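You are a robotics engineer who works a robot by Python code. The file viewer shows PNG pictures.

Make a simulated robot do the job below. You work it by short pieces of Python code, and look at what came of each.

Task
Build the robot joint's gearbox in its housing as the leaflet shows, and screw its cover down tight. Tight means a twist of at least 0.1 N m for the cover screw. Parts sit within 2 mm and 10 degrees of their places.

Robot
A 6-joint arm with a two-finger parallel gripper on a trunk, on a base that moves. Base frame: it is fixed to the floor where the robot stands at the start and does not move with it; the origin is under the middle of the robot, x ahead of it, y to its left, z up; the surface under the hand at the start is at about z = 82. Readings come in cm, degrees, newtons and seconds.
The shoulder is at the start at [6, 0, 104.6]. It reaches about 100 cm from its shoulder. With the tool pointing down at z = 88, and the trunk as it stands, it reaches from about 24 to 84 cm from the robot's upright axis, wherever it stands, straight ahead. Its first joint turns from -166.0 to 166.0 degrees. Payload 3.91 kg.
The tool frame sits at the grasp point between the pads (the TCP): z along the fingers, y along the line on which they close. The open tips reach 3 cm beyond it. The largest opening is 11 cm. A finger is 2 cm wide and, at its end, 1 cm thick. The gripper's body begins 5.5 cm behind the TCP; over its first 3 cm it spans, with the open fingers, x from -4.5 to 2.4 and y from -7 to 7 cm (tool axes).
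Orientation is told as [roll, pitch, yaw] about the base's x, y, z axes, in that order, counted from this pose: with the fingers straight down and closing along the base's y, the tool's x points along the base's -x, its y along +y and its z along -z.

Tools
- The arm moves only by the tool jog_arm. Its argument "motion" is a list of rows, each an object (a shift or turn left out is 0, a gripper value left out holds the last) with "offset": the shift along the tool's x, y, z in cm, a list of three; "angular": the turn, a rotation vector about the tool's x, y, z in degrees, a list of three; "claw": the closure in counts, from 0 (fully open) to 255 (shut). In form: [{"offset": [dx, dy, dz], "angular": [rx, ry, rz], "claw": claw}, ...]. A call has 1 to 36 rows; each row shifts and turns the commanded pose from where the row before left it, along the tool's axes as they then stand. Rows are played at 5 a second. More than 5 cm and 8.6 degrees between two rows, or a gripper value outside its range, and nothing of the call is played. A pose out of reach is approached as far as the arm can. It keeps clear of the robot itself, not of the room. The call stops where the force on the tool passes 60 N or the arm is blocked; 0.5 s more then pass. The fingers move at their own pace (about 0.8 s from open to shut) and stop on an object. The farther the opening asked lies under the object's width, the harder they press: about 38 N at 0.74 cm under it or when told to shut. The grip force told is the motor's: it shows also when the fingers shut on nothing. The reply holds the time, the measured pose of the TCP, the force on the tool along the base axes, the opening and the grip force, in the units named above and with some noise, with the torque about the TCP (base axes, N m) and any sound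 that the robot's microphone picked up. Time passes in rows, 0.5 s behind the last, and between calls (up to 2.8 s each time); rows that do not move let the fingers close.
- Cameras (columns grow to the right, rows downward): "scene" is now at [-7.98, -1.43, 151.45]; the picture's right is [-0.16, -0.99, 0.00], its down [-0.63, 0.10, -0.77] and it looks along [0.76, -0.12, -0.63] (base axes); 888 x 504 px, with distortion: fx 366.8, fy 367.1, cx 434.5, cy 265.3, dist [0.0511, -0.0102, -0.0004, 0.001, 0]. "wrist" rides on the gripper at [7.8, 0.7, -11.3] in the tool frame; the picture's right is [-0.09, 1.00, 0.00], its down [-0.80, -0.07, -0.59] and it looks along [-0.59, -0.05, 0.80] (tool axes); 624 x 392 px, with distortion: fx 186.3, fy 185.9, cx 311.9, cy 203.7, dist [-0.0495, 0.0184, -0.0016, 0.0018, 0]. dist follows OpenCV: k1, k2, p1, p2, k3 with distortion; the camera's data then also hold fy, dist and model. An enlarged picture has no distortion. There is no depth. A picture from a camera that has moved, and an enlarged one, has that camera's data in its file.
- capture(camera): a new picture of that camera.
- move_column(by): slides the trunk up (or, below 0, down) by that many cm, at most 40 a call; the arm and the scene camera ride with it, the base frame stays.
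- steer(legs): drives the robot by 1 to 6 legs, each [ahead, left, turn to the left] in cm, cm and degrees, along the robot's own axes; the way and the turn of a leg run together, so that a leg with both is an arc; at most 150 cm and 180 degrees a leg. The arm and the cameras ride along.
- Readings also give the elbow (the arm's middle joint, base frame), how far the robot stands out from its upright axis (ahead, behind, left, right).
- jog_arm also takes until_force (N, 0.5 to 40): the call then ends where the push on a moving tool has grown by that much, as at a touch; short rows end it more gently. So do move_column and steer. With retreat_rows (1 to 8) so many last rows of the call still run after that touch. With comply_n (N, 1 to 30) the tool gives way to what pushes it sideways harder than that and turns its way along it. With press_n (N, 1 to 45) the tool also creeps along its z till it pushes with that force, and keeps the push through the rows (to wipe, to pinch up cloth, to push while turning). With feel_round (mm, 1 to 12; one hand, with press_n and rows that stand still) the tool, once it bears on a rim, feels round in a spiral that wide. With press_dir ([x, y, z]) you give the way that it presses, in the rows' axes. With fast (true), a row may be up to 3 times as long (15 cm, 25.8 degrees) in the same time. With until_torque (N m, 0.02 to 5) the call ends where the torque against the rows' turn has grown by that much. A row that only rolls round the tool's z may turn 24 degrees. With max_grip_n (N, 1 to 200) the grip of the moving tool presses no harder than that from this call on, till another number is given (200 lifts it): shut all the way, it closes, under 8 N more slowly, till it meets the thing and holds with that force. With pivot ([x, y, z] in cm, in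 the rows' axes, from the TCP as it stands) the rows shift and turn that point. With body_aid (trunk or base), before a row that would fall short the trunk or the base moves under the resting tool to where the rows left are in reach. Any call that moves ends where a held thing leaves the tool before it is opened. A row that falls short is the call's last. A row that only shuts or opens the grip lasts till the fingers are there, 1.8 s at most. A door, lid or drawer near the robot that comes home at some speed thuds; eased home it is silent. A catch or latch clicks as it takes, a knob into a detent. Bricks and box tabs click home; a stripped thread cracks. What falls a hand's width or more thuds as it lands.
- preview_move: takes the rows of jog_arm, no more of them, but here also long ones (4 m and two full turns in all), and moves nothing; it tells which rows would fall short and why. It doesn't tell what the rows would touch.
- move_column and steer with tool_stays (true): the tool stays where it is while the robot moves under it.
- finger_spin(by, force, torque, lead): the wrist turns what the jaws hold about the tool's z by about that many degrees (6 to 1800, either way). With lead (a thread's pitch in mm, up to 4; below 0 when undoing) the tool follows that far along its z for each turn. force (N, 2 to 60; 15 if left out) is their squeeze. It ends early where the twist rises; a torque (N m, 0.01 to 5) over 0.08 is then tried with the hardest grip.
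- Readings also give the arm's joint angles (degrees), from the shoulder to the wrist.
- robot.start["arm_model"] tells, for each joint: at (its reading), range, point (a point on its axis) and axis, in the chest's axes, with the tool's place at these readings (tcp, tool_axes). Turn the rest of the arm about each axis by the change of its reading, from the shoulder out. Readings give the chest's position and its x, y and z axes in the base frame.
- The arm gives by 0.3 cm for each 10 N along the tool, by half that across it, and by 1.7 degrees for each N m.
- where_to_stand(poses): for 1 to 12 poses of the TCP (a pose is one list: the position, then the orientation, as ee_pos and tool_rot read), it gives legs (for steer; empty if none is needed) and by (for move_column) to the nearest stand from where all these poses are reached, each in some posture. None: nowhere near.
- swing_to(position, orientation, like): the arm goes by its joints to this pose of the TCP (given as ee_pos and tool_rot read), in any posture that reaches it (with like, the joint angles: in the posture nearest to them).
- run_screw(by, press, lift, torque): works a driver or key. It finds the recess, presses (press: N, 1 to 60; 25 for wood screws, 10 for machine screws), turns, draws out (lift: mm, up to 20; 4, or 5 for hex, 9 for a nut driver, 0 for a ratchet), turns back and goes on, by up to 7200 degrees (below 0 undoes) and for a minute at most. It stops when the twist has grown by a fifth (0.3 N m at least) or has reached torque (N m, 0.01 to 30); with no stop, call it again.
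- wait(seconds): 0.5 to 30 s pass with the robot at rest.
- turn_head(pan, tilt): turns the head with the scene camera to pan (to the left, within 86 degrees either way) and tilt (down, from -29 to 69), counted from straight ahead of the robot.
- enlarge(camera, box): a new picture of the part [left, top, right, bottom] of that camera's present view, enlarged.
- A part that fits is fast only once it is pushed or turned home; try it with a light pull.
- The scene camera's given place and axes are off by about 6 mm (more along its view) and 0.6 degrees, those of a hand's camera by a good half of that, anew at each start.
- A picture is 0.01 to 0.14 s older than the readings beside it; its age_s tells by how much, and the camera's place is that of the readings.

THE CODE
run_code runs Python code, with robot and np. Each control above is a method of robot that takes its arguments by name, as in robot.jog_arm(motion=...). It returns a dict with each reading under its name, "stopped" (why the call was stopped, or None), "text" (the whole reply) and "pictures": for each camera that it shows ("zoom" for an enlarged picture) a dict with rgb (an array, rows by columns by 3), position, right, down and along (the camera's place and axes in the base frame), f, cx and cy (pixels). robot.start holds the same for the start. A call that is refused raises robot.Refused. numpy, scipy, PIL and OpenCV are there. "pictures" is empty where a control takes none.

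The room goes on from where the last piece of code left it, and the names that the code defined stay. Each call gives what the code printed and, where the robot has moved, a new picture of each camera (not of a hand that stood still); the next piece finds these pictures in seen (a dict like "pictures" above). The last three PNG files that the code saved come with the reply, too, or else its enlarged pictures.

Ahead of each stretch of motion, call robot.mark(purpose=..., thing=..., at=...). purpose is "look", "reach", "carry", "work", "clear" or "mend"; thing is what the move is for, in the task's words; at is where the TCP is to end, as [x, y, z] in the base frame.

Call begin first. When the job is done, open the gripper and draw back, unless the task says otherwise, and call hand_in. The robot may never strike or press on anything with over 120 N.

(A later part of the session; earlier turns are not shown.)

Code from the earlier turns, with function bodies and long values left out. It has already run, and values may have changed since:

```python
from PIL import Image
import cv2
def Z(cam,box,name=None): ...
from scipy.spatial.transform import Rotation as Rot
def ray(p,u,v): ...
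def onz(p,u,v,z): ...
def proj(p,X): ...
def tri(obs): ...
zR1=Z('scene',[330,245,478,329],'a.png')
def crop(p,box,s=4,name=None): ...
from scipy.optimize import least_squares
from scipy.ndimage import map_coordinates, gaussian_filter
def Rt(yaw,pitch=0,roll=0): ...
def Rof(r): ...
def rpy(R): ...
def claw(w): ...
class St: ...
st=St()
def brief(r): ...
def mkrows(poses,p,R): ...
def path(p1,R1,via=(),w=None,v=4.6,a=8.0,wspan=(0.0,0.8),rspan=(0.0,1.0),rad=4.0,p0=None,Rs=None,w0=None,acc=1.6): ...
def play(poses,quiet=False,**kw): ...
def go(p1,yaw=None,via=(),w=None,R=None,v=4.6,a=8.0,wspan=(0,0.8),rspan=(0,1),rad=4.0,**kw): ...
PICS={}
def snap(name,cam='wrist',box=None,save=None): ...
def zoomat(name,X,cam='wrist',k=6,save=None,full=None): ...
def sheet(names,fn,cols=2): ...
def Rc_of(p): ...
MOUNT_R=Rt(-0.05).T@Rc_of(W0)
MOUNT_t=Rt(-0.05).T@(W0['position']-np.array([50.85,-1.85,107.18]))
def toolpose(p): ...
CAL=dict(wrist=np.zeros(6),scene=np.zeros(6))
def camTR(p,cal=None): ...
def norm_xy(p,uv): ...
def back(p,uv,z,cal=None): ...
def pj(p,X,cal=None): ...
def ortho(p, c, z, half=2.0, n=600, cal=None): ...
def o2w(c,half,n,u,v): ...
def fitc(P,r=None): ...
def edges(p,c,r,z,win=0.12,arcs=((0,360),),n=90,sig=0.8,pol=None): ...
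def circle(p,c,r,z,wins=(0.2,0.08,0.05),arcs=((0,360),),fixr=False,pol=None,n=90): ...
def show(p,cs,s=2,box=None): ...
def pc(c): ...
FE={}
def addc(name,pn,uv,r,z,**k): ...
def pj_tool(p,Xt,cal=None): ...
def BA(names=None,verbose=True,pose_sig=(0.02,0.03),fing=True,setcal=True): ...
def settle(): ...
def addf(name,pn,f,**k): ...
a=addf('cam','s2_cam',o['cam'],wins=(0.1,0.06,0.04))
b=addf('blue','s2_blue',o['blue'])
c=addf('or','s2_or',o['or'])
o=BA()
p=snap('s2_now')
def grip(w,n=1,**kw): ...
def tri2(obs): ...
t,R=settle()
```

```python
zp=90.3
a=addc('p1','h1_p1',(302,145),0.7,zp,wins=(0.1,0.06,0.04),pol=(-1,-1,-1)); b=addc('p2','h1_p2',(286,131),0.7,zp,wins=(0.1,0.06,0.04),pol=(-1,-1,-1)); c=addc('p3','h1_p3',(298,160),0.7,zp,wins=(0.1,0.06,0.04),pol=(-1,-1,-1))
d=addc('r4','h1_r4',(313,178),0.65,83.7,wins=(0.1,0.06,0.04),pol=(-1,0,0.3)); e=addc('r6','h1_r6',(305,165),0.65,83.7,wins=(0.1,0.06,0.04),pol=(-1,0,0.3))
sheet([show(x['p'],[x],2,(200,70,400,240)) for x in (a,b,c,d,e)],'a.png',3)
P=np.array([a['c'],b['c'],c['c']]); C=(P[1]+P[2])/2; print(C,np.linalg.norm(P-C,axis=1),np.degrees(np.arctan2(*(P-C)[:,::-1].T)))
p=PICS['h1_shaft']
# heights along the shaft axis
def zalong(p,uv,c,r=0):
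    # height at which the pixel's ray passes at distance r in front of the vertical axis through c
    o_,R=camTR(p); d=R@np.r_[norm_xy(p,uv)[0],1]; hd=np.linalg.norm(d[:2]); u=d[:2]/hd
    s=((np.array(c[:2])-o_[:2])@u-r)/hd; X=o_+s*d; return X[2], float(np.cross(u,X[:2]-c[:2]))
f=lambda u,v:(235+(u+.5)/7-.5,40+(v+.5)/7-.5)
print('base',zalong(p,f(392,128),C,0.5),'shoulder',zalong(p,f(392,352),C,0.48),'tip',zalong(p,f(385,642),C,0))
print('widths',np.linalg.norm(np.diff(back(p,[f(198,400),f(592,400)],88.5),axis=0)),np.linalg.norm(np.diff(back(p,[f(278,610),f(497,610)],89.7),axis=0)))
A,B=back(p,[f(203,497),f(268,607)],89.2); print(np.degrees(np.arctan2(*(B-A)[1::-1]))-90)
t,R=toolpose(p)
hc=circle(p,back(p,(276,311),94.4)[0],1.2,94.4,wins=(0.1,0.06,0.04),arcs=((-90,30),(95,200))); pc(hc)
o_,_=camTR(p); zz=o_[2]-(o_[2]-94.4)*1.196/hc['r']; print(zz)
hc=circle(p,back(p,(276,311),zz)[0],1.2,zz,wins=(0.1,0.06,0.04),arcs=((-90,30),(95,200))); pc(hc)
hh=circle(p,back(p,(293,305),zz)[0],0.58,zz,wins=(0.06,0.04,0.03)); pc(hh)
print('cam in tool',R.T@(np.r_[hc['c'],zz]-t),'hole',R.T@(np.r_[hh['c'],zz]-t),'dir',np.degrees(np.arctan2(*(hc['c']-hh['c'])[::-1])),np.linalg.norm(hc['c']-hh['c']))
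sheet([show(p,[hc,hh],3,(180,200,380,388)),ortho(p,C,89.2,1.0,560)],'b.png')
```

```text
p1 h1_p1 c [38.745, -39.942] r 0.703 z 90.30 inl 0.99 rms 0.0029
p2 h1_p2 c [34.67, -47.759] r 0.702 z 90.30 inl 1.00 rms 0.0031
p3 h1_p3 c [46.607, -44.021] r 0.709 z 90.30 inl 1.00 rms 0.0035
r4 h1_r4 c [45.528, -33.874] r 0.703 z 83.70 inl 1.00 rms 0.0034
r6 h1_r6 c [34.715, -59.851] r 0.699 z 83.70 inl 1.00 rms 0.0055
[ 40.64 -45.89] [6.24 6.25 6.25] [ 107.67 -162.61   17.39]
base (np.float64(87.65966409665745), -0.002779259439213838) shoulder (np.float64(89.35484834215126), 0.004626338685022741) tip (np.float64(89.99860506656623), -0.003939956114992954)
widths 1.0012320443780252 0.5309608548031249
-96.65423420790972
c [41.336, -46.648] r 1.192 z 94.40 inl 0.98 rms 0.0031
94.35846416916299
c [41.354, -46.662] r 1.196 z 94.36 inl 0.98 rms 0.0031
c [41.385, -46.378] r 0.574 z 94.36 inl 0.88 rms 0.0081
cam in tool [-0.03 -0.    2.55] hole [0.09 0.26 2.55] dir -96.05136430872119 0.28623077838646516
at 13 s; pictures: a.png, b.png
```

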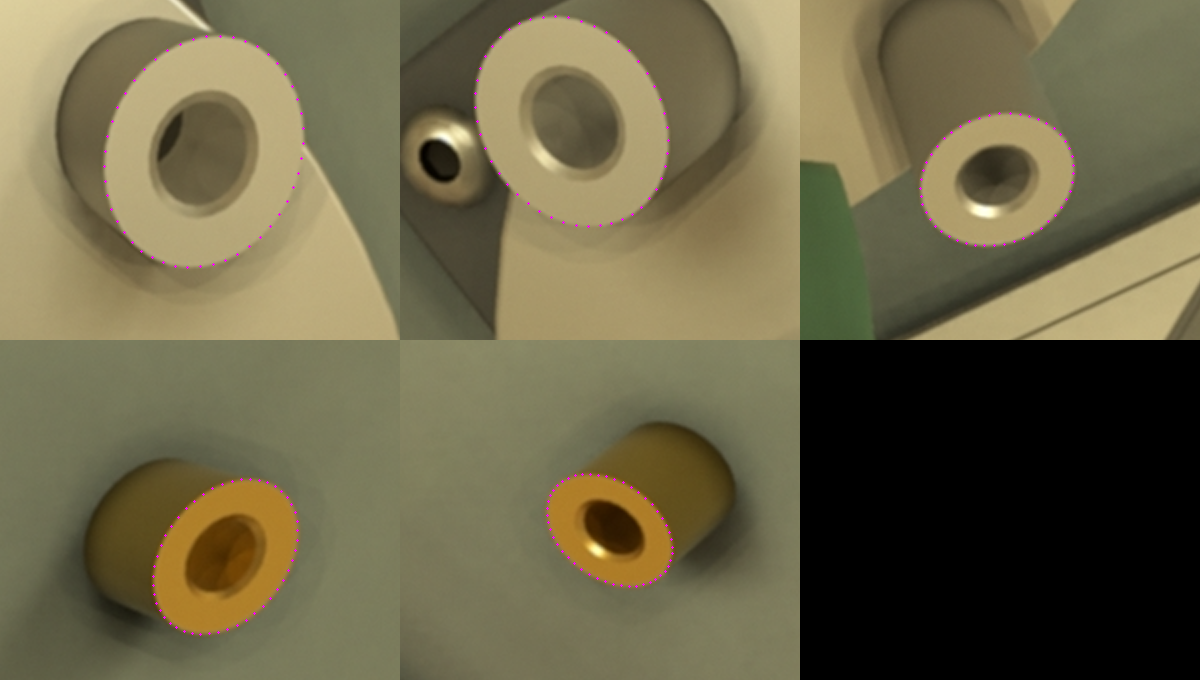

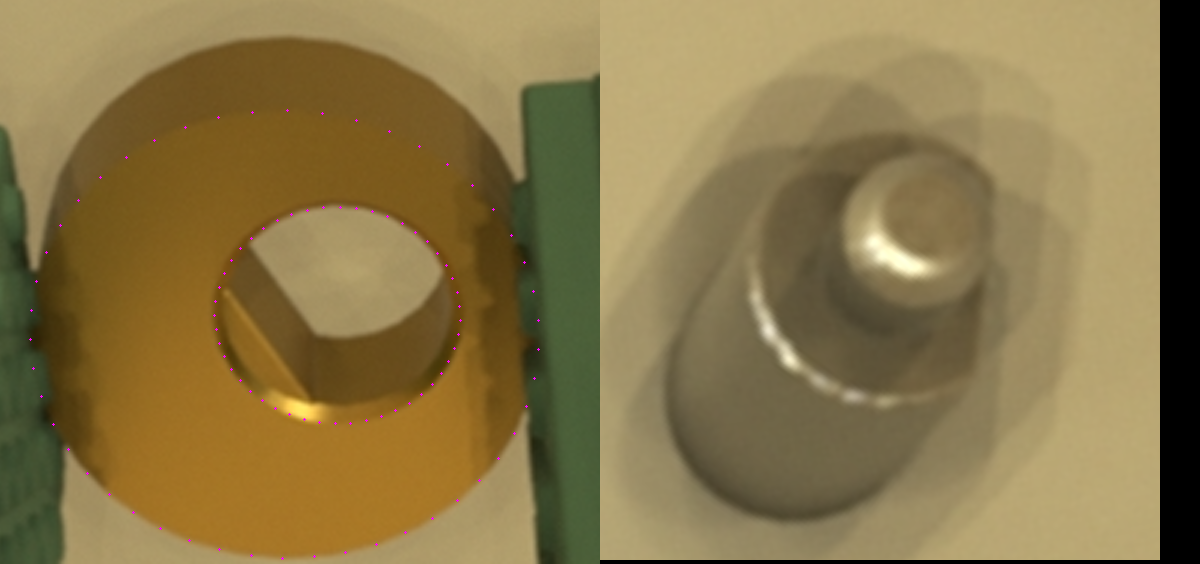

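```python
HC=np.array([40.64,-45.89]); HA=17.5; PR=6.24; ZP=90.3
def posts(tag,which=(1,2,0),zp=None,draw=False,add=True):
    zp=zp or ZP; full=snap('_full'); out=[];cs=[]
    for k in which:
        a=np.radians(HA+90*k); X=np.r_[HC+PR*np.array([np.cos(a),np.sin(a)]),zp]
        p=zoomat(tag+'_P%d'%k,X,full=full)
        try:
            c=circle(p,X[:2],0.7,zp,wins=(0.2,0.08,0.05,0.04),pol=(-1,-1,-1))
        except Exception as ex: print(k,'fail'); continue
        print('post',k,'d',np.round(c['c']-X[:2],3).tolist(),'r %.3f inl %.2f'%(c['r'],c['inl'])); cs.append(c)
        if c['inl']>0.75:
            out.append(c['c']-X[:2])
            if add: FE.setdefault({1:'p1',2:'p2',0:'p3',3:'p4'}[k],[]).append(c)
    if draw: sheet([show(c['p'],[c],2,(190,70,410,290)) for c in cs],draw,3)
    return np.mean(out,0) if out else None
off=np.array([0.09,0.27,0]); Rg=Rt(-30.2)
tgt=np.r_[HC,93.7]-Rg@off
r=go(tgt,R=Rg,v=1.5)
t,R=settle(); print(t,rpy(R),t-tgt)
d=posts('h2',draw='a.png'); print(d)
p=zoomat('h2_shaft',[*HC,90.3],save='b.png')
o=BA()
```

```text
t 14.1 pos [40.57, -46.41, 93.55] rot [0.1, 0.0, -30.3] F [-0.3, 0.1, -0.3] T [0.02, 0.0, 0.0] w 2.25 g 37.4 stop None
    joints allow a turn about the tool's z of: [190.0, -150.0]
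    cmd [ 40.58 -46.17  93.7 ] [  0.    0.  -30.2] err [-0.01 -0.24 -0.15]
[ 40.6  -46.36  93.64] [  0.05   0.04 -30.28] [ 0.01 -0.19 -0.06]
post 1 d [-0.102, -0.128] r 0.704 inl 0.99
post 2 d [-0.107, -0.121] r 0.703 inl 0.97
post 0 d [-0.066, -0.133] r 0.709 inl 0.66
[-0.1  -0.12]
cal [0.358, -0.017, 0.411, -0.284, 0.72, -0.186, 0.968, 0.067] sd [0.041, 0.036, 0.153, 0.099, 0.162, 0.157, 0.02, 0.026] chi 0.41
  cam [47.324, -11.532, 82.737, 1.197] [0.063, 0.056, 0.155, 0.003]
  blue [38.495, -13.639, 83.671, 1.214] [0.057, 0.063, 0.145, 0.003]
  or [37.694, -23.052, 83.718, 1.211] [0.067, 0.08, 0.142, 0.003]
  p1 [38.734, -40.042, 90.206, 0.703] [0.075, 0.054, 0.218, 0.008]
  p2 [34.665, -47.859, 90.219, 0.703] [0.057, 0.081, 0.209, 0.007]
 pose dev rms [0.04, 0.013, 0.022, 0.012, 0.027, 0.01]
at 14 s; pictures: scene, wrist, a.png, b.png
```

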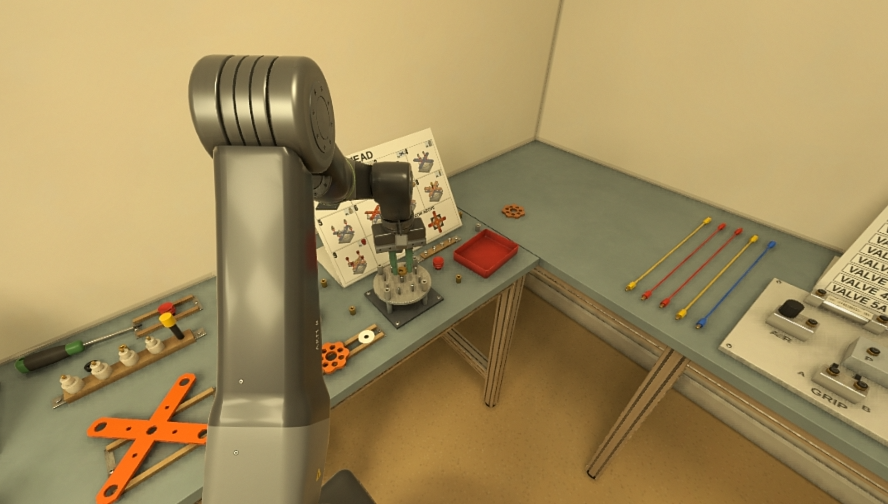

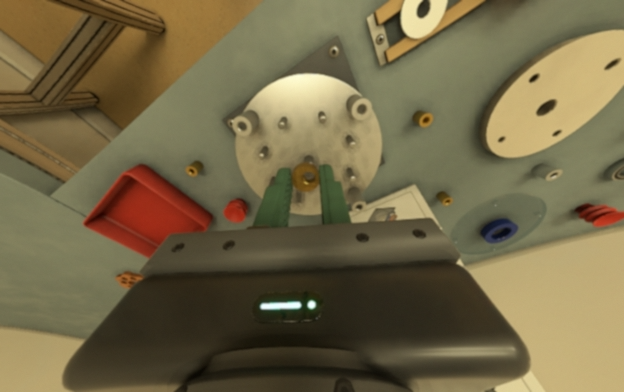

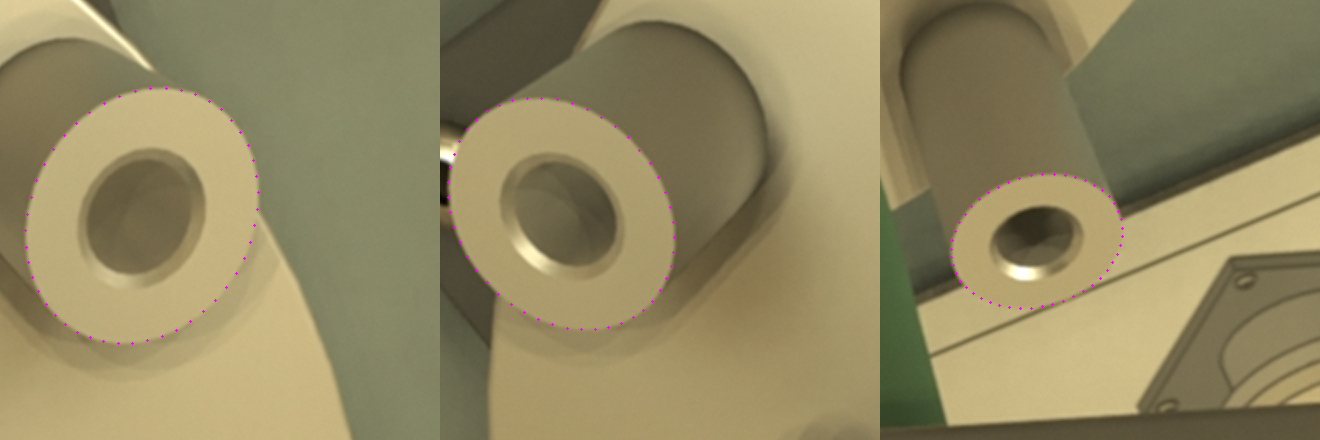

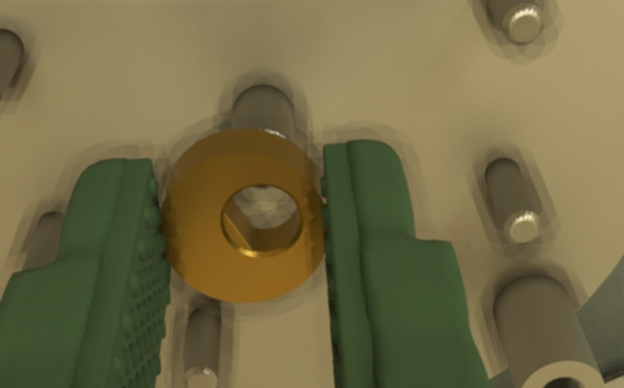

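```python
for i in range(3):
    r=robot.wait(seconds=0.5); st.r=r
    t,R=settle(); print(r['ee_pos'],r['tool_rot'],r['joint angles'],r['chest position'],r['robot x, y, heading'],'| cam',t,rpy(R))
    d=posts('h2b',which=(1,2),add=False)
    print(pj(PICS['h2b_P1'],[38.7,-40,90.3]))
```

```text
[40.56, -46.4, 93.58] [0.1, 0.0, -30.3] [46.7, 48.4, 0.0, 72.1, 0.0, 59.6, -16.6] [0.17, -0.2, 104.67] [-0.15, 0.12, -0.1] | cam [ 40.58 -46.36  93.67] [  0.05   0.05 -30.3 ]
post 1 d [-0.1, -0.169] r 0.699 inl 0.99
post 2 d [-0.073, -0.115] r 0.699 inl 0.97
[[268.68 176.74]]
[40.56, -46.4, 93.59] [0.1, 0.0, -30.3] [46.7, 48.4, 0.0, 72.1, 0.0, 59.6, -16.6] [0.17, -0.2, 104.67] [-0.15, 0.12, -0.1] | cam [ 40.59 -46.36  93.68] [  0.05   0.04 -30.31]
post 1 d [-0.09, -0.169] r 0.699 inl 0.99
post 2 d [-0.063, -0.117] r 0.700 inl 0.97
[[268.17 175.64]]
[40.56, -46.4, 93.59] [0.1, 0.0, -30.3] [46.7, 48.4, 0.0, 72.1, 0.0, 59.6, -16.6] [0.17, -0.2, 104.67] [-0.15, 0.12, -0.1] | cam [ 40.58 -46.36  93.67] [  0.05   0.05 -30.3 ]
post 1 d [-0.101, -0.17] r 0.698 inl 0.99
post 2 d [-0.072, -0.113] r 0.699 inl 0.97
[[268.69 176.73]]
at 16 s; pictures: scene, wrist, 114_zoom.png, 118_zoom.png, 119_zoom.png
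```

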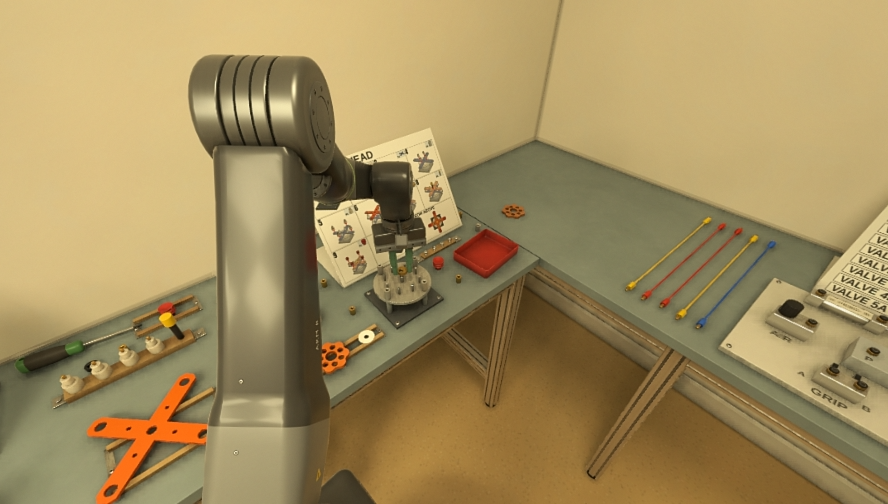

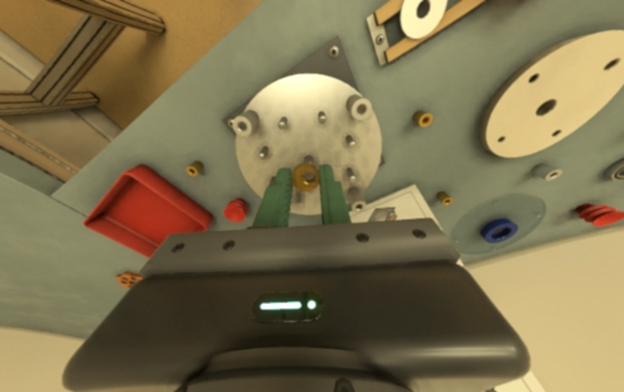

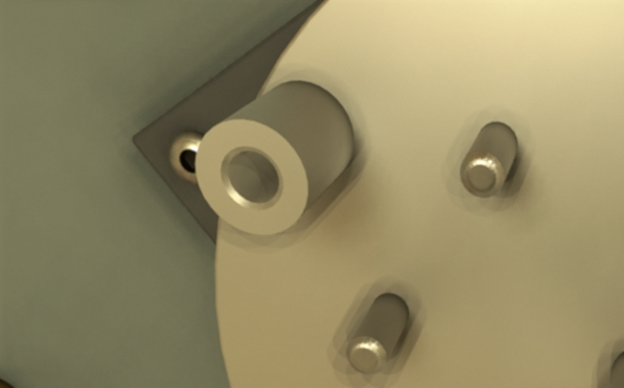

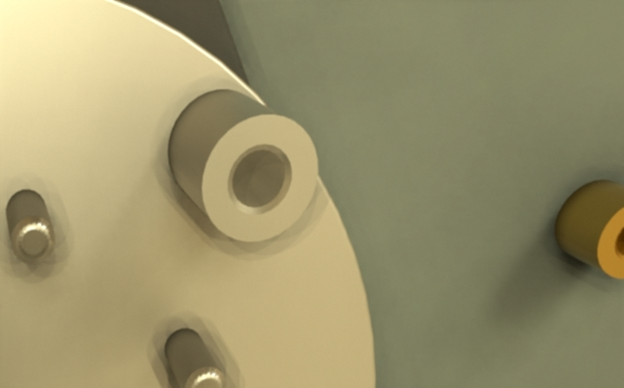

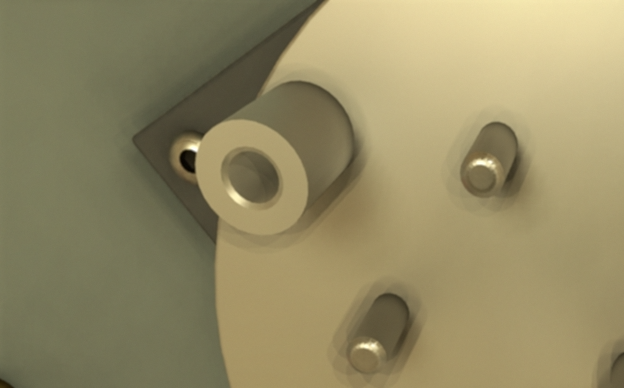

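```python
def locate(tag,which=(1,2,0),draw=False,verbose=True,hc=None,zp=None,full=None,rad=0.7,pol=(-1,-1,-1),wins=(0.25,0.08,0.05,0.04)):
    full=full or snap('_full'); cs=[]; hc=HC if hc is None else hc; zp=zp or ZP
    for k in which:
        a=np.radians(HA+90*k); X=np.r_[hc+PR*np.array([np.cos(a),np.sin(a)]),zp]
        p=zoomat(tag+'_P%d'%k,X,full=full)
        try: c=circle(p,X[:2],rad,zp,wins=wins,pol=pol)
        except Exception as ex: print(k,'fail'); continue
        c['k']=k
        if verbose: print(' post',k,'d',np.round(c['c']-X[:2],3).tolist(),'r %.3f inl %.2f'%(c['r'],c['inl']))
        if c['inl']>0.6 and abs(c['r']-rad)<0.03: cs.append(c)
    if draw: sheet([show(c['p'],[c],2,(190,70,410,290)) for c in cs],draw,3)
    def res(x):
        out=[[(x[3]-HA)/0.3,(x[2]-zp)/0.3]]
        for c in cs:
            a=np.radians(x[3]+90*c['k']); cc=x[:2]+PR*np.array([np.cos(a),np.sin(a)])
            out.append((np.linalg.norm(back(c['p'],c['uv'],x[2])[:,:2]-cc,axis=1)-rad)/0.02)
        return np.concatenate(out)
    x=least_squares(res,np.r_[hc,zp,HA],loss='soft_l1').x
    if verbose: print(' housing',np.round(x,3).tolist())
    return x
def fit3(p,X,r,arcs=((0,360),),wins=(0.12,0.06,0.04),pol=None):
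    # circle of known radius: solve the height too
    z=X[2]; c=np.array(X[:2]); o_,_=camTR(p)
    for i in range(2):
        k=circle(p,c,r,z,wins=wins if i==0 else wins[-2:],arcs=arcs,pol=pol); s=r/k['r']
        z=o_[2]-(o_[2]-z)*s; c=o_[:2]+(k['c']-o_[:2])*s
    k['c']=c;k['z']=z;k['r']=r
    return k
print('h1 plate/pins')
p=PICS['h1_house']
pins=np.array([(231,66),(333,49),(412,115),(415,207),(206,236),(181,150)])
for z in (89.4,89.6): 
    x,res=fitc(back(p,pins,z)); print(z,x,np.degrees(np.arctan2(*(back(p,pins,z)[:,:2]-x[:2])[:,::-1].T)))
x=locate('h2')
full=snap('_full'); t,R=toolpose(full); p=zoomat('h2_cam',t+R@[0,0,2.55],full=full)
k=fit3(p,t+R@[-0.03,0,2.55],1.197,arcs=((-90,30),(95,200))); pc(k)
hh=circle(p,k['c']+[0.03,0.29],0.578,k['z'],wins=(0.06,0.04,0.03)); pc(hh)
print('cam in tool',R.T@(np.r_[k['c'],k['z']]-t),'hole in tool',R.T@(np.r_[hh['c'],k['z']]-t),'need',x[:2]-hh['c'])
zb=x[2]-2.65
sheet([show(p,[k,hh,(*k['c'],k['z']-0.7,1.197),(*x[:2],zb,0.5),(*x[:2],zb+1.7,0.48)],4,(200,40,420,300))],'a.png',1)
```

```text
h1 plate/pins
89.4 [ 40.64 -45.89   4.18] [ 175.42  130.61   84.89   40.29  -95.47 -139.98]
89.6 [ 40.59 -45.85   4.13] [ 175.42  130.61   84.89   40.29  -95.47 -139.98]
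 post 1 d [-0.1, -0.17] r 0.698 inl 0.99
 post 2 d [-0.072, -0.113] r 0.699 inl 0.97
 post 0 d [-0.124, -0.14] r 0.704 inl 0.68
 housing [40.568, -46.044, 90.219, 17.503]
c [40.666, -46.418] r 1.197 z 91.00 inl 0.98 rms 0.0039
c [40.691, -46.133] r 0.571 z 91.00 inl 0.84 rms 0.0085
cam in tool [-0.11 -0.01  2.67] hole in tool [0.02 0.24 2.67] need [-0.12  0.09]
at 16 s; pictures: a.png
```

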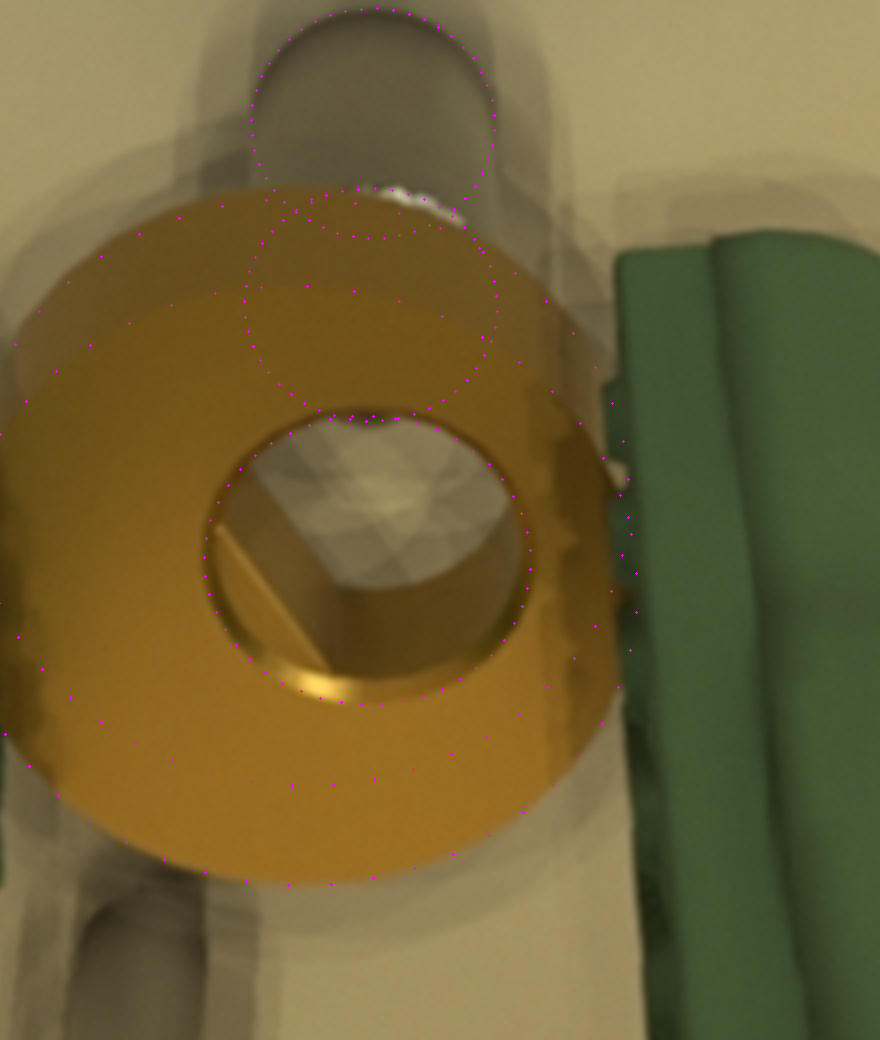

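```python
HC=np.array([40.57,-46.0]); ZP=90.22
HOLE=np.array([0.025,0.245,2.66])
r=go(st.p+[-0.12,0.06,-0.8],v=0.5,until_force=4)
full=snap('_full'); t,R=toolpose(full); x=locate('h3',full=full,which=(1,2))
h=t+R@HOLE; print('tool',t,rpy(R),'hole',h,'need',x[:2]-h[:2],'bottom over shoulder',h[2]-0.7-(x[2]-0.95))
p=zoomat('h3_cam',t+R@[0,0,2.55],full=full); zb=x[2]-2.65
sheet([show(p,[(*h,0.575),(*x[:2],zb,0.5)],4,(200,40,420,300))],'a.png',1)
```

```text
t 16.3 pos [40.61, -46.3, 93.02] rot [0.1, 0.0, -30.3] F [0.6, -0.8, -0.4] T [-0.01, -0.04, -0.03] w 2.25 g 37.7 stop None
    joints allow a turn about the tool's z of: [190.0, -150.0]
    cmd [ 40.46 -46.11  92.9 ] [  0.    0.  -30.2] err [ 0.15 -0.19  0.12]
 post 1 d [0.171, 0.041] r 0.704 inl 0.99
 post 2 d [0.174, 0.031] r 0.704 inl 0.97
 housing [40.742, -45.958, 90.235, 17.551]
tool [ 40.67 -46.22  92.96] [  0.14   0.01 -30.24] hole [ 40.78 -45.99  90.3 ] need [-0.04  0.03] bottom over shoulder 0.3131293874489671
at 16 s; pictures: scene, wrist, a.png
```

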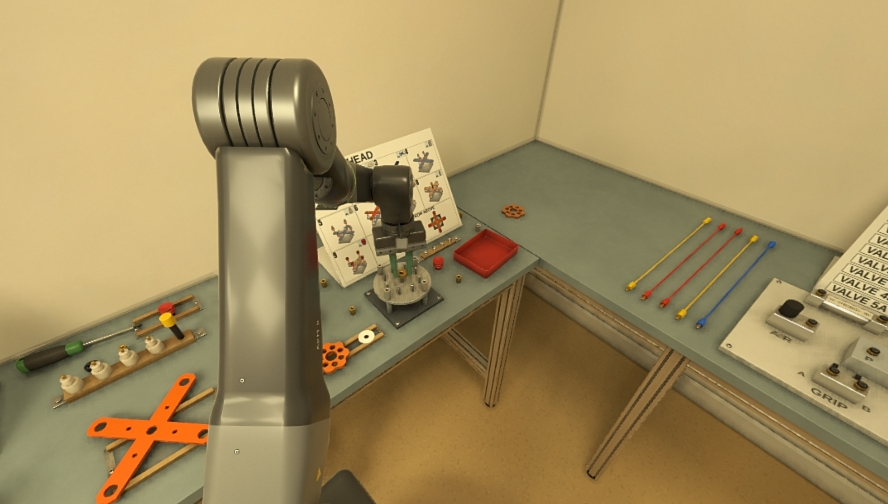

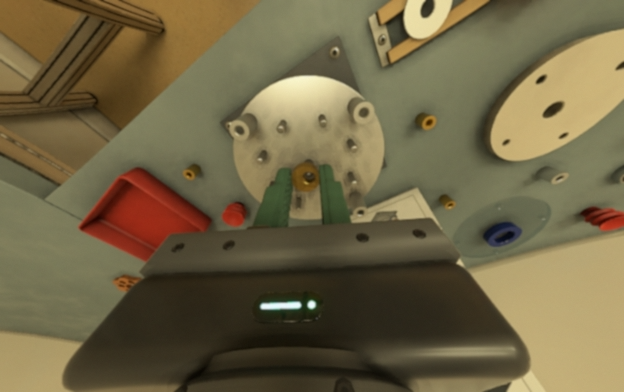

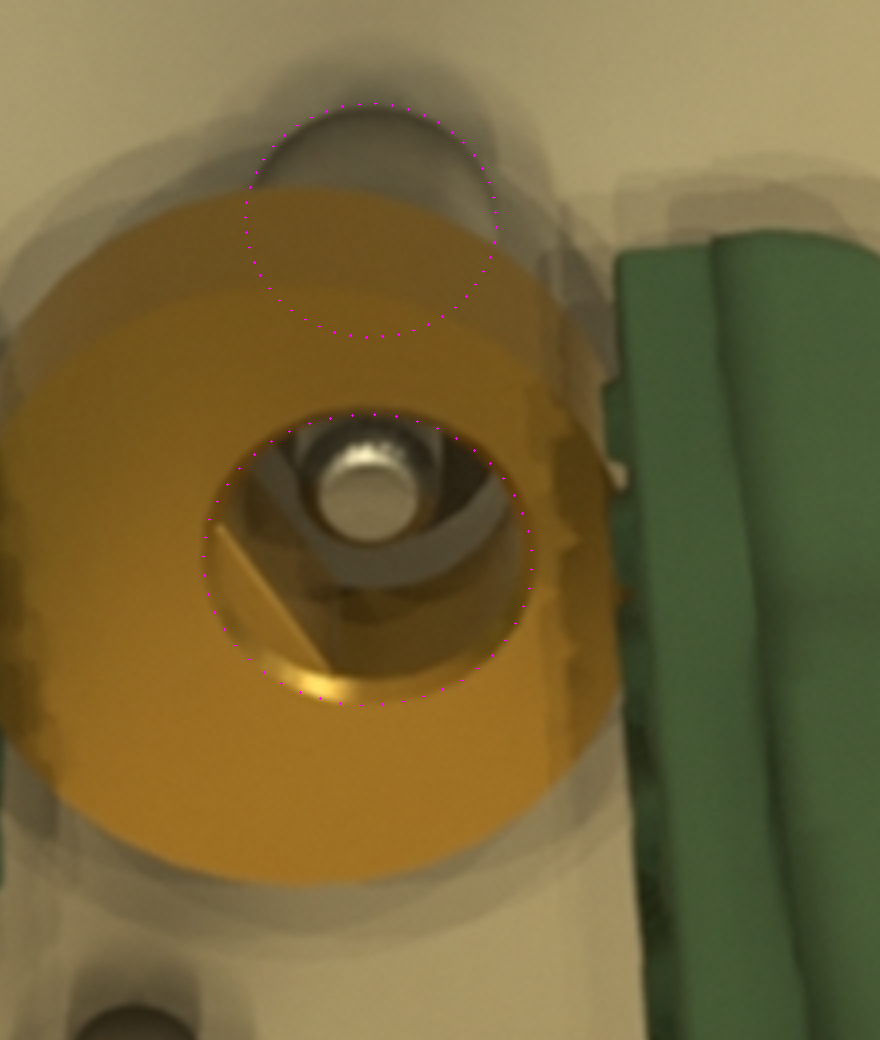

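```python
r=go(st.p+[-0.03,0.0,-2.1],v=0.25,until_force=7)
full=snap('_full'); t,R=toolpose(full); x=locate('h4',full=full,which=(1,2))
h=t+R@HOLE; print('tool',t,rpy(R),'hole',h,'need',x[:2]-h[:2],'bottom over plate',h[2]-0.7-(x[2]-2.65))
p=zoomat('h4_cam',t+R@[0,0,2.55],full=full,save='a.png')
```

```text
t 18.3 pos [40.4, -46.23, 91.12] rot [-0.1, 0.1, -30.1] F [-1.0, -3.0, 5.0] T [-0.03, 0.01, 0.01] w 2.25 g 37.5 stop None
    joints allow a turn about the tool's z of: [190.0, -150.0]
    cmd [ 40.43 -46.11  90.8 ] [  0.    0.  -30.2] err [-0.03 -0.12  0.32]
 post 1 d [0.222, 0.083] r 0.711 inl 0.99
 post 2 d [0.181, 0.004] r 0.709 inl 0.98
 housing [40.75, -45.932, 90.341, 17.5]
tool [ 40.66 -46.14  91.17] [ -0.03  -0.02 -30.33] hole [ 40.77 -45.92  88.51] need [-0.02 -0.02] bottom over plate 0.12222982100685442
at 18 s; pictures: scene, wrist, a.png
```

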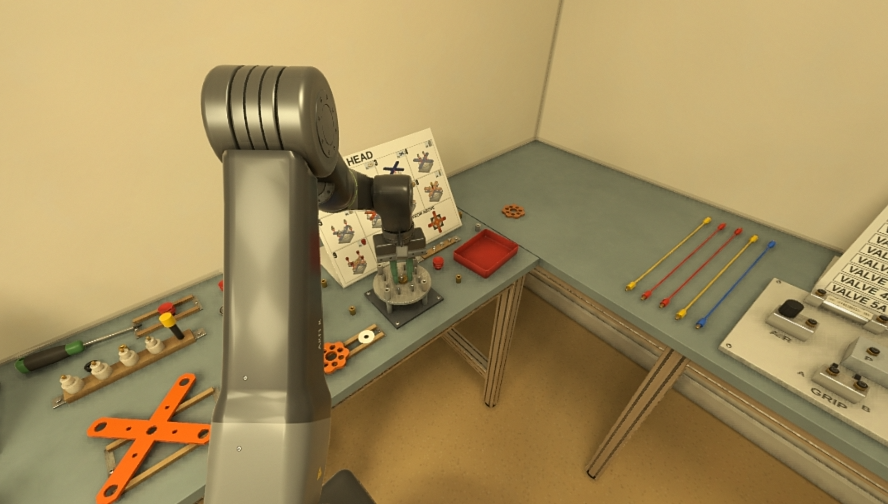

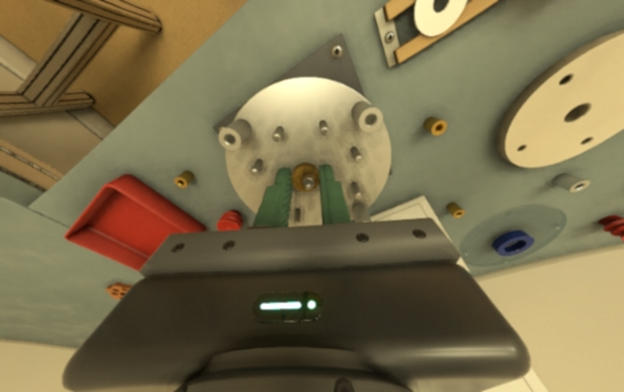

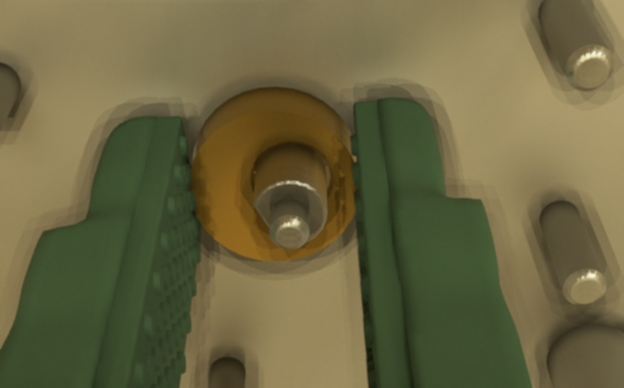

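```python
USECMD=True
def camTR(p,cal=None):
    cam=p.get('cam','scene'); cal=CAL[cam] if cal is None else cal
    if cam=='wrist' and USECMD:
        R=p['cmdR']@MOUNT_R; o_=p['cmdp']+p['cmdR']@MOUNT_t
    else:
        if '_R' not in p: p['_R']=Rc_of(p)
        R=p['_R']; o_=np.array(p['position'],float)
    return o_+R@cal[:3], R@Rot.from_rotvec(cal[3:6],degrees=True).as_matrix()
def readpose(p):
    R=Rc_of(p)@MOUNT_R.T; return np.array(p['position'])-R@MOUNT_t,R
def toolpose(p): return (p['cmdp'],p['cmdR']) if USECMD else readpose(p)
def zoomat(name,X,cam='wrist',k=6,save=None,full=None):
    full=full or snap('_full',cam)
    H,W=full['rgb'].shape[:2]
    u,v=pj(full,X)[0]; w,h=W/k,H/k
    u=np.clip(u,w/2,W-w/2); v=np.clip(v,h/2,H-h/2)
    return snap(name,cam,[u-w/2,v-h/2,u+w/2,v+h/2],save)
for k,n in ((1,'p1'),(2,'p2')):
    p=PICS['h3_P%d'%k]; a=np.radians(HA+90*k); FE[n].append(circle(p,HC+PR*np.array([np.cos(a),np.sin(a)]),0.7,ZP,pol=(-1,-1,-1)))
CAL_read=CAL['wrist'].copy()
o=BA(pose_sig=(0.03,0.05))
for n in o:
    print(n,[np.round(fitc(back(c['p'],c['uv'],o[n][2]))[0]-o[n][[0,1,3]],3).tolist() for c in FE[n]])
```

```text
cal [0.403, -0.007, 0.368, -0.278, 0.546, -0.11, 0.968, 0.074] sd [0.044, 0.04, 0.169, 0.111, 0.172, 0.179, 0.021, 0.028] chi 0.35
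  cam [47.299, -11.615, 82.784, 1.197] [0.072, 0.062, 0.174, 0.003]
  blue [38.464, -13.67, 83.753, 1.214] [0.066, 0.072, 0.168, 0.004]
  or [37.603, -23.125, 83.751, 1.214] [0.078, 0.093, 0.168, 0.004]
  p1 [38.722, -39.885, 90.068, 0.712] [0.083, 0.059, 0.23, 0.008]
  p2 [34.59, -47.961, 89.733, 0.73] [0.065, 0.09, 0.223, 0.008]
 pose dev rms [0.019, 0.021, 0.021, 0.023, 0.036, 0.034]
cam [[-0.008, 0.016, 0.003], [0.029, -0.011, 0.001], [-0.031, 0.003, -0.004]]
blue [[-0.008, 0.006, 0.001], [0.015, -0.013, 0.001], [-0.01, 0.016, -0.004]]
or [[0.011, 0.015, -0.0], [0.0, -0.051, 0.005], [-0.011, 0.058, -0.005]]
p1 [[0.029, -0.02, 0.002], [0.017, 0.014, 0.002], [-0.04, 0.006, -0.002]]
p2 [[0.033, -0.016, -0.002], [0.0, -0.002, 0.002], [-0.03, 0.017, -0.001]]
at 18 s; pictures: none, as the robot has not moved
```

```python
CAL['wrist']=(CAL['wrist']+CAL_read)/2; print(CAL['wrist'])
def prof(Rr=4.18,e=0.3,rr=0.7,N=8,n=420):
    t=np.linspace(0,2*np.pi,n,endpoint=False)
    x=Rr*np.cos(t)-e*np.cos(N*t); y=Rr*np.sin(t)-e*np.sin(N*t)
    dx=-Rr*np.sin(t)+e*N*np.sin(N*t); dy=Rr*np.cos(t)-e*N*np.cos(N*t); l=np.hypot(dx,dy)
    nx,ny=dy/l,-dx/l
    return np.c_[x-rr*nx,y-rr*ny],np.c_[nx,ny]   # valley at angle 0
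def rot2(a): a=np.radians(a); return np.array([[np.cos(a),-np.sin(a)],[np.sin(a),np.cos(a)]])
def edge_along(p,P,Nn,z,win,pol=None):
    if '_g' not in p: p['_g']=gaussian_filter(p['rgb'].astype(float),(0.8,0.8,0))
    t=np.linspace(-win,win,41);H,W=p['rgb'].shape[:2];out=[];idx=[]
    for j,(a,n_) in enumerate(zip(P,Nn)):
        uv=pj(p,np.c_[a[0]+t*n_[0],a[1]+t*n_[1],np.full(41,z)])
        if uv.min()<1 or uv[:,0].max()>W-2 or uv[:,1].max()>H-2: continue
        I=np.stack([map_coordinates(p['_g'][...,k],[uv[:,1],uv[:,0]],order=1) for k in range(3)],1)
        d=np.gradient(gaussian_filter(I,(1.2,0)),axis=0); g=np.linalg.norm(d,axis=1) if pol is None else d@np.array(pol,float)
        i=np.argmax(g[1:-1])+1; den=g[i-1]-2*g[i]+g[i+1]; dl=0 if den>=0 else np.clip(0.5*(g[i-1]-g[i+1])/den,-1,1)
        out.append(uv[i]+dl*(uv[i+1]-uv[i-1])/2); idx.append(j)
    return np.array(out),np.array(idx)
DP=dict(Rr=4.18,e=0.3,rr=0.72)
def discfit(ps,c,z,ang,free=False,wins=(0.25,0.1,0.06),pol=None,freez=False):
    if isinstance(ps,dict): ps=[ps]
    x=np.r_[c[:2],ang,DP['Rr']-DP['rr'],DP['e'],z]
    def model(x):
        P,Nn=prof(DP['Rr'],x[4] if free else DP['e'],DP['Rr']-x[3] if free else DP['rr'],n=210); M=rot2(x[2]); return P@M.T+x[:2],Nn@M.T
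    for w in wins:
        P,Nn=model(x); E=[(p,)+edge_along(p,P,Nn,x[5],w,pol) for p in ps]
        def f(y):
            P,Nn=model(y); zz=y[5] if freez else z
            return np.concatenate([((back(p,uv,zz)[:,:2]-P[i])*Nn[i]).sum(1) for p,uv,i in E if len(i)])
        s=least_squares(f,x,loss='cauchy',f_scale=0.01); x=s.x
    rs=f(x); print('disc',np.round(x,3).tolist(),'inl %.2f'%(np.abs(rs)<0.025).mean(),'n',len(rs))
    return x,model(x)[0]
def showpts(p,X,s=2,box=None):
    im=cv2.resize(p['rgb'],None,fx=s,fy=s,interpolation=cv2.INTER_CUBIC)
    for u,v in pj(p,X):
        if abs(u)<5000 and abs(v)<5000: cv2.circle(im,(int(round((u+.5)*s-.5)),int(round((v+.5)*s-.5))),1,(255,0,255),-1)
    im=Image.fromarray(im); return im if box is None else im.crop([b*s for b in box])
def lobe_guess(p,c,z,col):
    a=np.radians(np.arange(0,360,2.)); sc=0
    uv=pj(p,np.c_[c[0]+3.5*np.cos(a),c[1]+3.5*np.sin(a),np.full(len(a),z)])
    I=np.stack([map_coordinates(p['rgb'][...,k].astype(float),[uv[:,1],uv[:,0]],order=1,mode='nearest') for k in range(3)],1)@np.array(col,float)
    ph=np.degrees(np.angle((I*np.exp(7j*a)).sum()))/7
    return ph+180/7   # valley
ims=[]
for nm,col in (('blue',(-1,0,1)),('or',(1,-0.5,-0.5))):
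    for s_ in ('s1_','s2_'):
        p=PICS[s_+nm]; k=circle(p,o[nm][:2],1.214,83.72); pc(k); g=lobe_guess(p,k['c'],83.72,col)
        x,P=discfit(p,k['c'],83.72,g,free=True); ims.append(showpts(p,np.c_[P,np.full(len(P),83.72)],1))
sheet(ims,'a.png')
```

```text
[ 0.38 -0.01  0.39 -0.28  0.63 -0.15]
c [38.492, -13.701] r 1.215 z 83.72 inl 1.00 rms 0.0052
disc [38.496, -13.702, 27.65, 3.451, 0.296, 83.72] inl 0.99 n 200
c [38.463, -13.677] r 1.210 z 83.72 inl 1.00 rms 0.0045
disc [38.467, -13.678, 27.658, 3.434, 0.293, 83.72] inl 0.99 n 165
c [37.631, -23.192] r 1.219 z 83.72 inl 0.99 rms 0.0066
disc [37.632, -23.19, 11.171, 3.462, 0.297, 83.72] inl 0.98 n 210
c [37.616, -23.085] r 1.208 z 83.72 inl 1.00 rms 0.0063
disc [37.618, -23.083, 11.181, 3.432, 0.294, 83.72] inl 0.98 n 191
at 18 s; pictures: a.png
```

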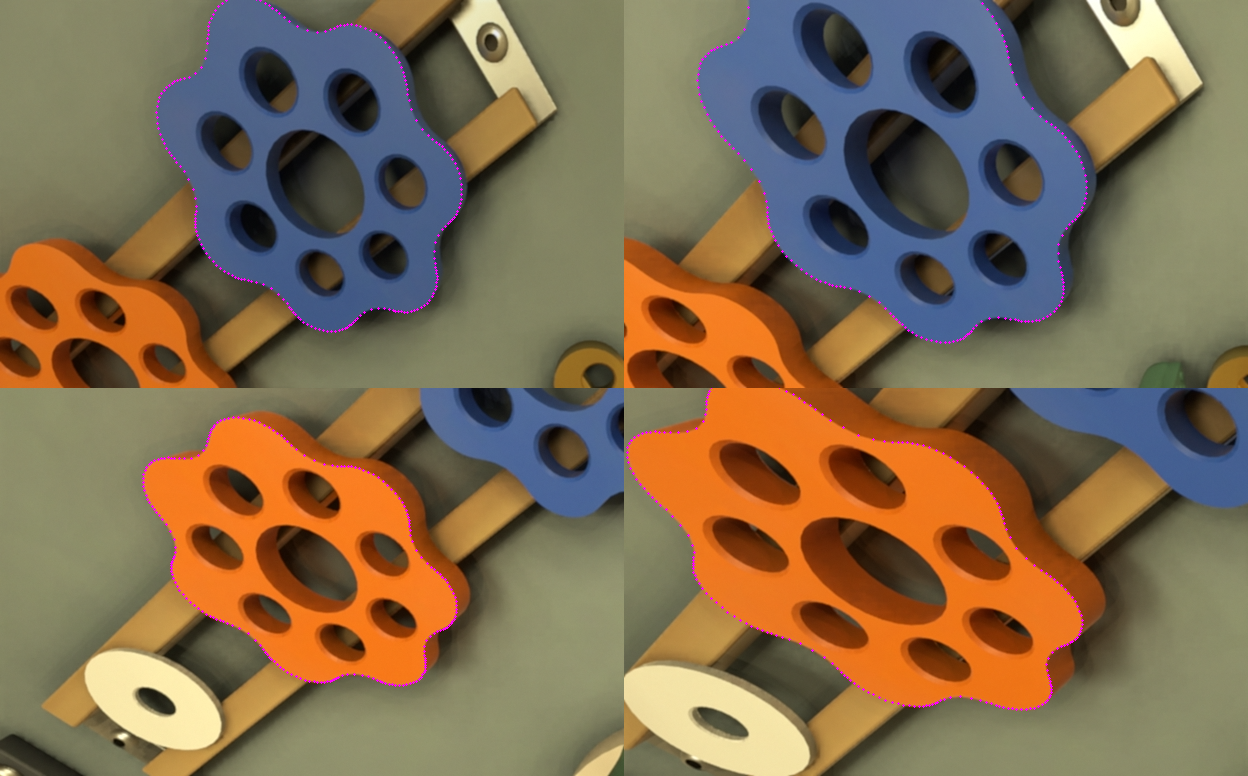

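```python
DP.update(Rr=4.18,e=0.297,rr=0.735)
def discgrip(c,ang,yaw):
    P,_=prof(DP['Rr'],DP['e'],DP['rr'],n=1400); P=P@rot2(ang).T; R=Rt(yaw); Q=P@R[:2,:2]  # tool x,y
    i,j=np.argmax(Q[:,1]),np.argmin(Q[:,1]); return Q[i],Q[j]
print(discgrip(0,-95,62.5),discgrip(0,27.65,82.3),discgrip(0,85,62.5))
dT=Rt(62.5)[:2,:2].T@(0.297*np.array([np.cos(np.radians(-95)),np.sin(np.radians(-95))])); print('disc centre in tool for a centred hand',dT)
a,b=discgrip(0,-95,62.5); DB=np.array([dT[0],-(a[1]+b[1])/2]); print(DB)
BL=np.array([38.48,-13.69]); tb=BL-Rt(82.3)[:2,:2]@DB; print(tb)
robot.mark(purpose='clear',thing='brass cam',at=[40.43,-46.11,95])
r=grip(3.3)
p=zoomat('h5_cam',[*HC,88.4],save='b.png')
robot.mark(purpose='reach',thing='blue disc',at=[*tb,86.15])
r=go([*tb,90.5],yaw=82.3,via=[st.p+[0,0,7],[*tb,97]],w=9.0,wspan=(0.2,0.8),rspan=(0.08,0.95),rad=3)
p=zoomat('b1',[*BL,83.72],k=3)
k=circle(p,BL,1.214,83.72); pc(k); FE['blue'].append(k); x,P=discfit(p,k['c'],83.72,27.65,free=True)
showpts(p,np.c_[P,np.full(len(P),83.72)],2).save('a.png')
```

```text
(array([-0.73,  3.64]), array([-0.43, -3.7 ])) (array([-0.73,  3.64]), array([-0.43, -3.7 ])) (array([0.43, 3.7 ]), array([ 0.73, -3.64]))
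disc centre in tool for a centred hand [ 0.27 -0.11]
[0.27 0.03]
[ 38.55 -13.42]
t 19.5 pos [40.41, -46.26, 91.12] rot [0.1, 0.2, -30.2] F [0.4, 0.0, 0.2] T [0.0, -0.03, 0.01] w 3.34 g 0.0 stop None
    mean force: [0.1, -0.21, 0.01] | joints allow a turn about the tool's z of: [190.0, -150.0]
    cmd [ 40.43 -46.11  90.8 ] [  0.    0.  -30.2] err [-0.02 -0.15  0.32]
t 23.8 pos [38.7, -13.43, 90.63] rot [0.0, 0.0, 82.5] F [-0.1, -0.1, 0.0] T [-0.04, -0.03, 0.01] w 9.03 g 0.0 stop None
    joints allow a turn about the tool's z of: [260.0, -80.0]
    cmd [ 38.55 -13.42  90.5 ] [ 0.   0.  82.3] err [ 0.15 -0.01  0.13]
c [38.293, -13.671] r 1.199 z 83.72 inl 0.99 rms 0.0060
disc [38.294, -13.674, 27.692, 3.423, 0.289, 83.72] inl 0.98 n 210
at 24 s; pictures: scene, wrist, b.png, a.png
```

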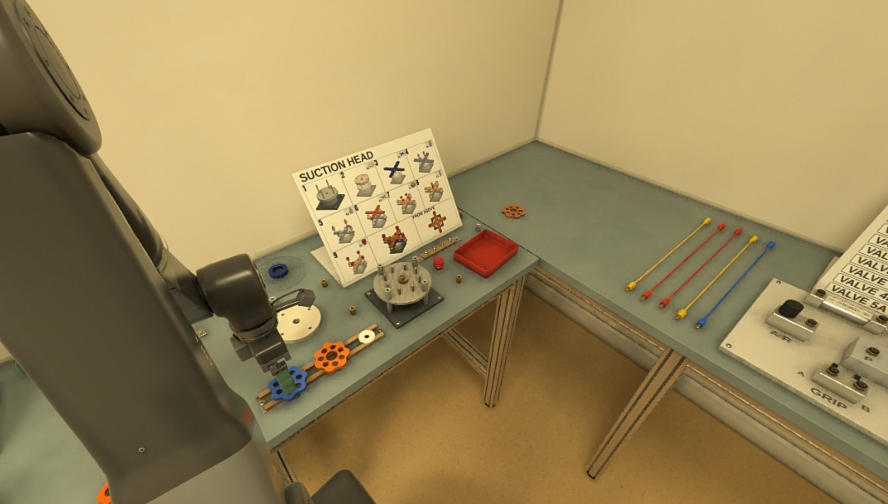

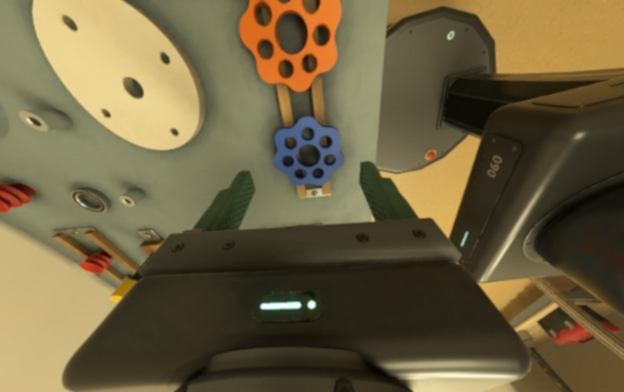

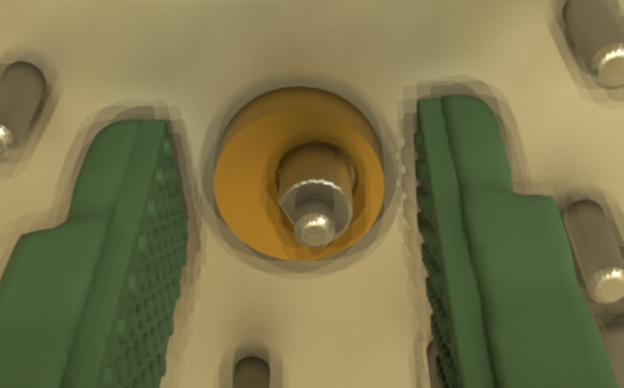

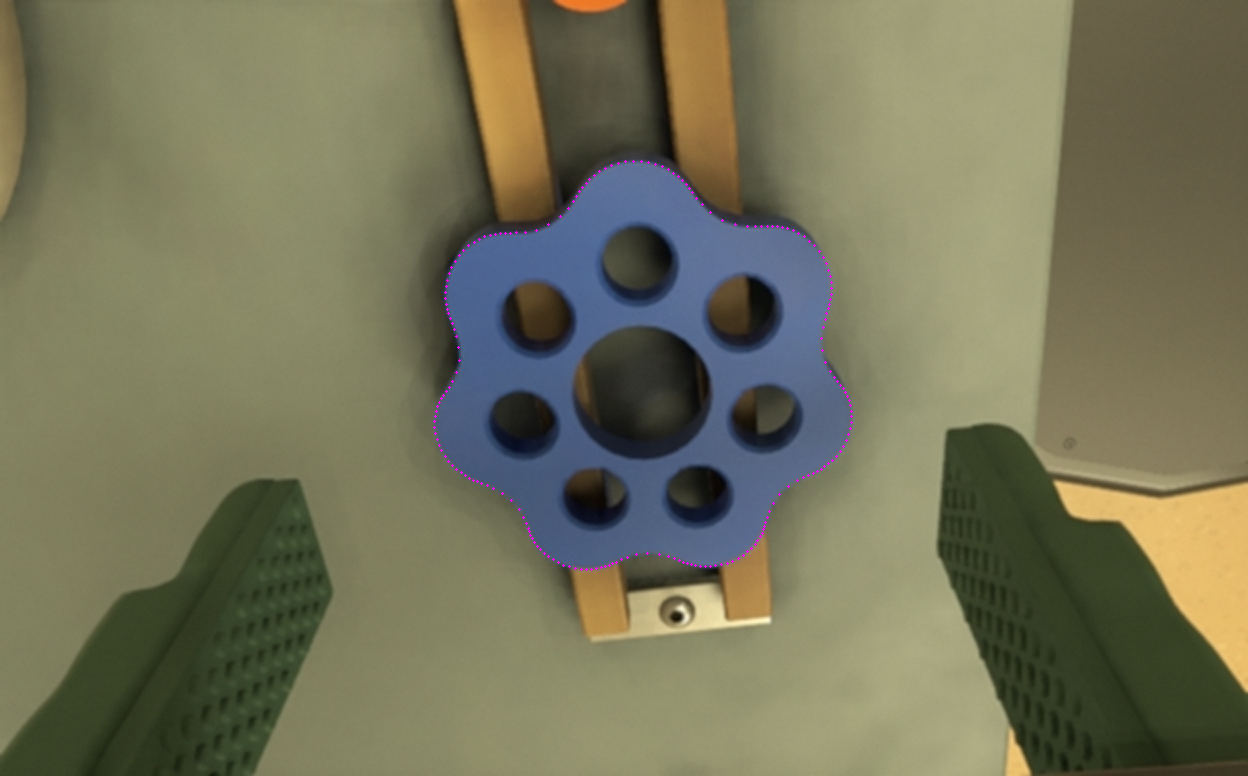

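```python
p=PICS['b1']
h2=lambda u,v:((u+.5)/2-.5,(v+.5)/2-.5)
for uv,sx,sy in [((298,480),1,-1),((332,592),-1,-1),((947,431),1,1),((938,553),-1,1)]:
    print(pj_tool(p,[sx*0.968,sy*(9.03/2+.07),3])[0],h2(*uv))
x,P=discfit(p,[38.29,-13.67],83.72,27.69,freez=True)
tb=x[:2]-Rt(82.3)[:2,:2]@DB
r=go([*tb,x[5]+2.45],via=[[*tb,88]],w=8.5,v=2.0,until_force=6)
p=zoomat('b2',[*x[:2],x[5]],k=3)
x,P=discfit(p,x[:2],x[5],27.69,freez=True); print('in tool',st.R.T@(np.r_[x[:2],x[5]]-st.p))
showpts(p,np.c_[P,np.full(len(P),x[5])],2).save('a.png')
```

```text
[148.8  239.26] (148.75, 239.75)
[166.52 296.74] (165.75, 295.75)
[474.1  214.43] (473.25, 215.25)
[469.01 275.02] (468.75, 276.25)
disc [38.307, -13.619, 27.687, 3.547, 0.297, 83.581] inl 0.97 n 210
t 26.3 pos [38.37, -13.28, 86.43] rot [0.0, 0.2, 82.4] F [0.6, -0.1, -0.1] T [0.03, 0.0, 0.05] w 8.52 g 0.0 stop None
    joints allow a turn about the tool's z of: [260.0, -80.0]
    cmd [ 38.38 -13.35  86.03] [ 0.   0.  82.3] err [-0.01  0.07  0.4 ]
disc [38.454, -13.663, 27.735, 3.445, 0.297, 83.481] inl 0.99 n 210
in tool [ 0.3  -0.12  2.55]
at 26 s; pictures: scene, wrist, a.png
```

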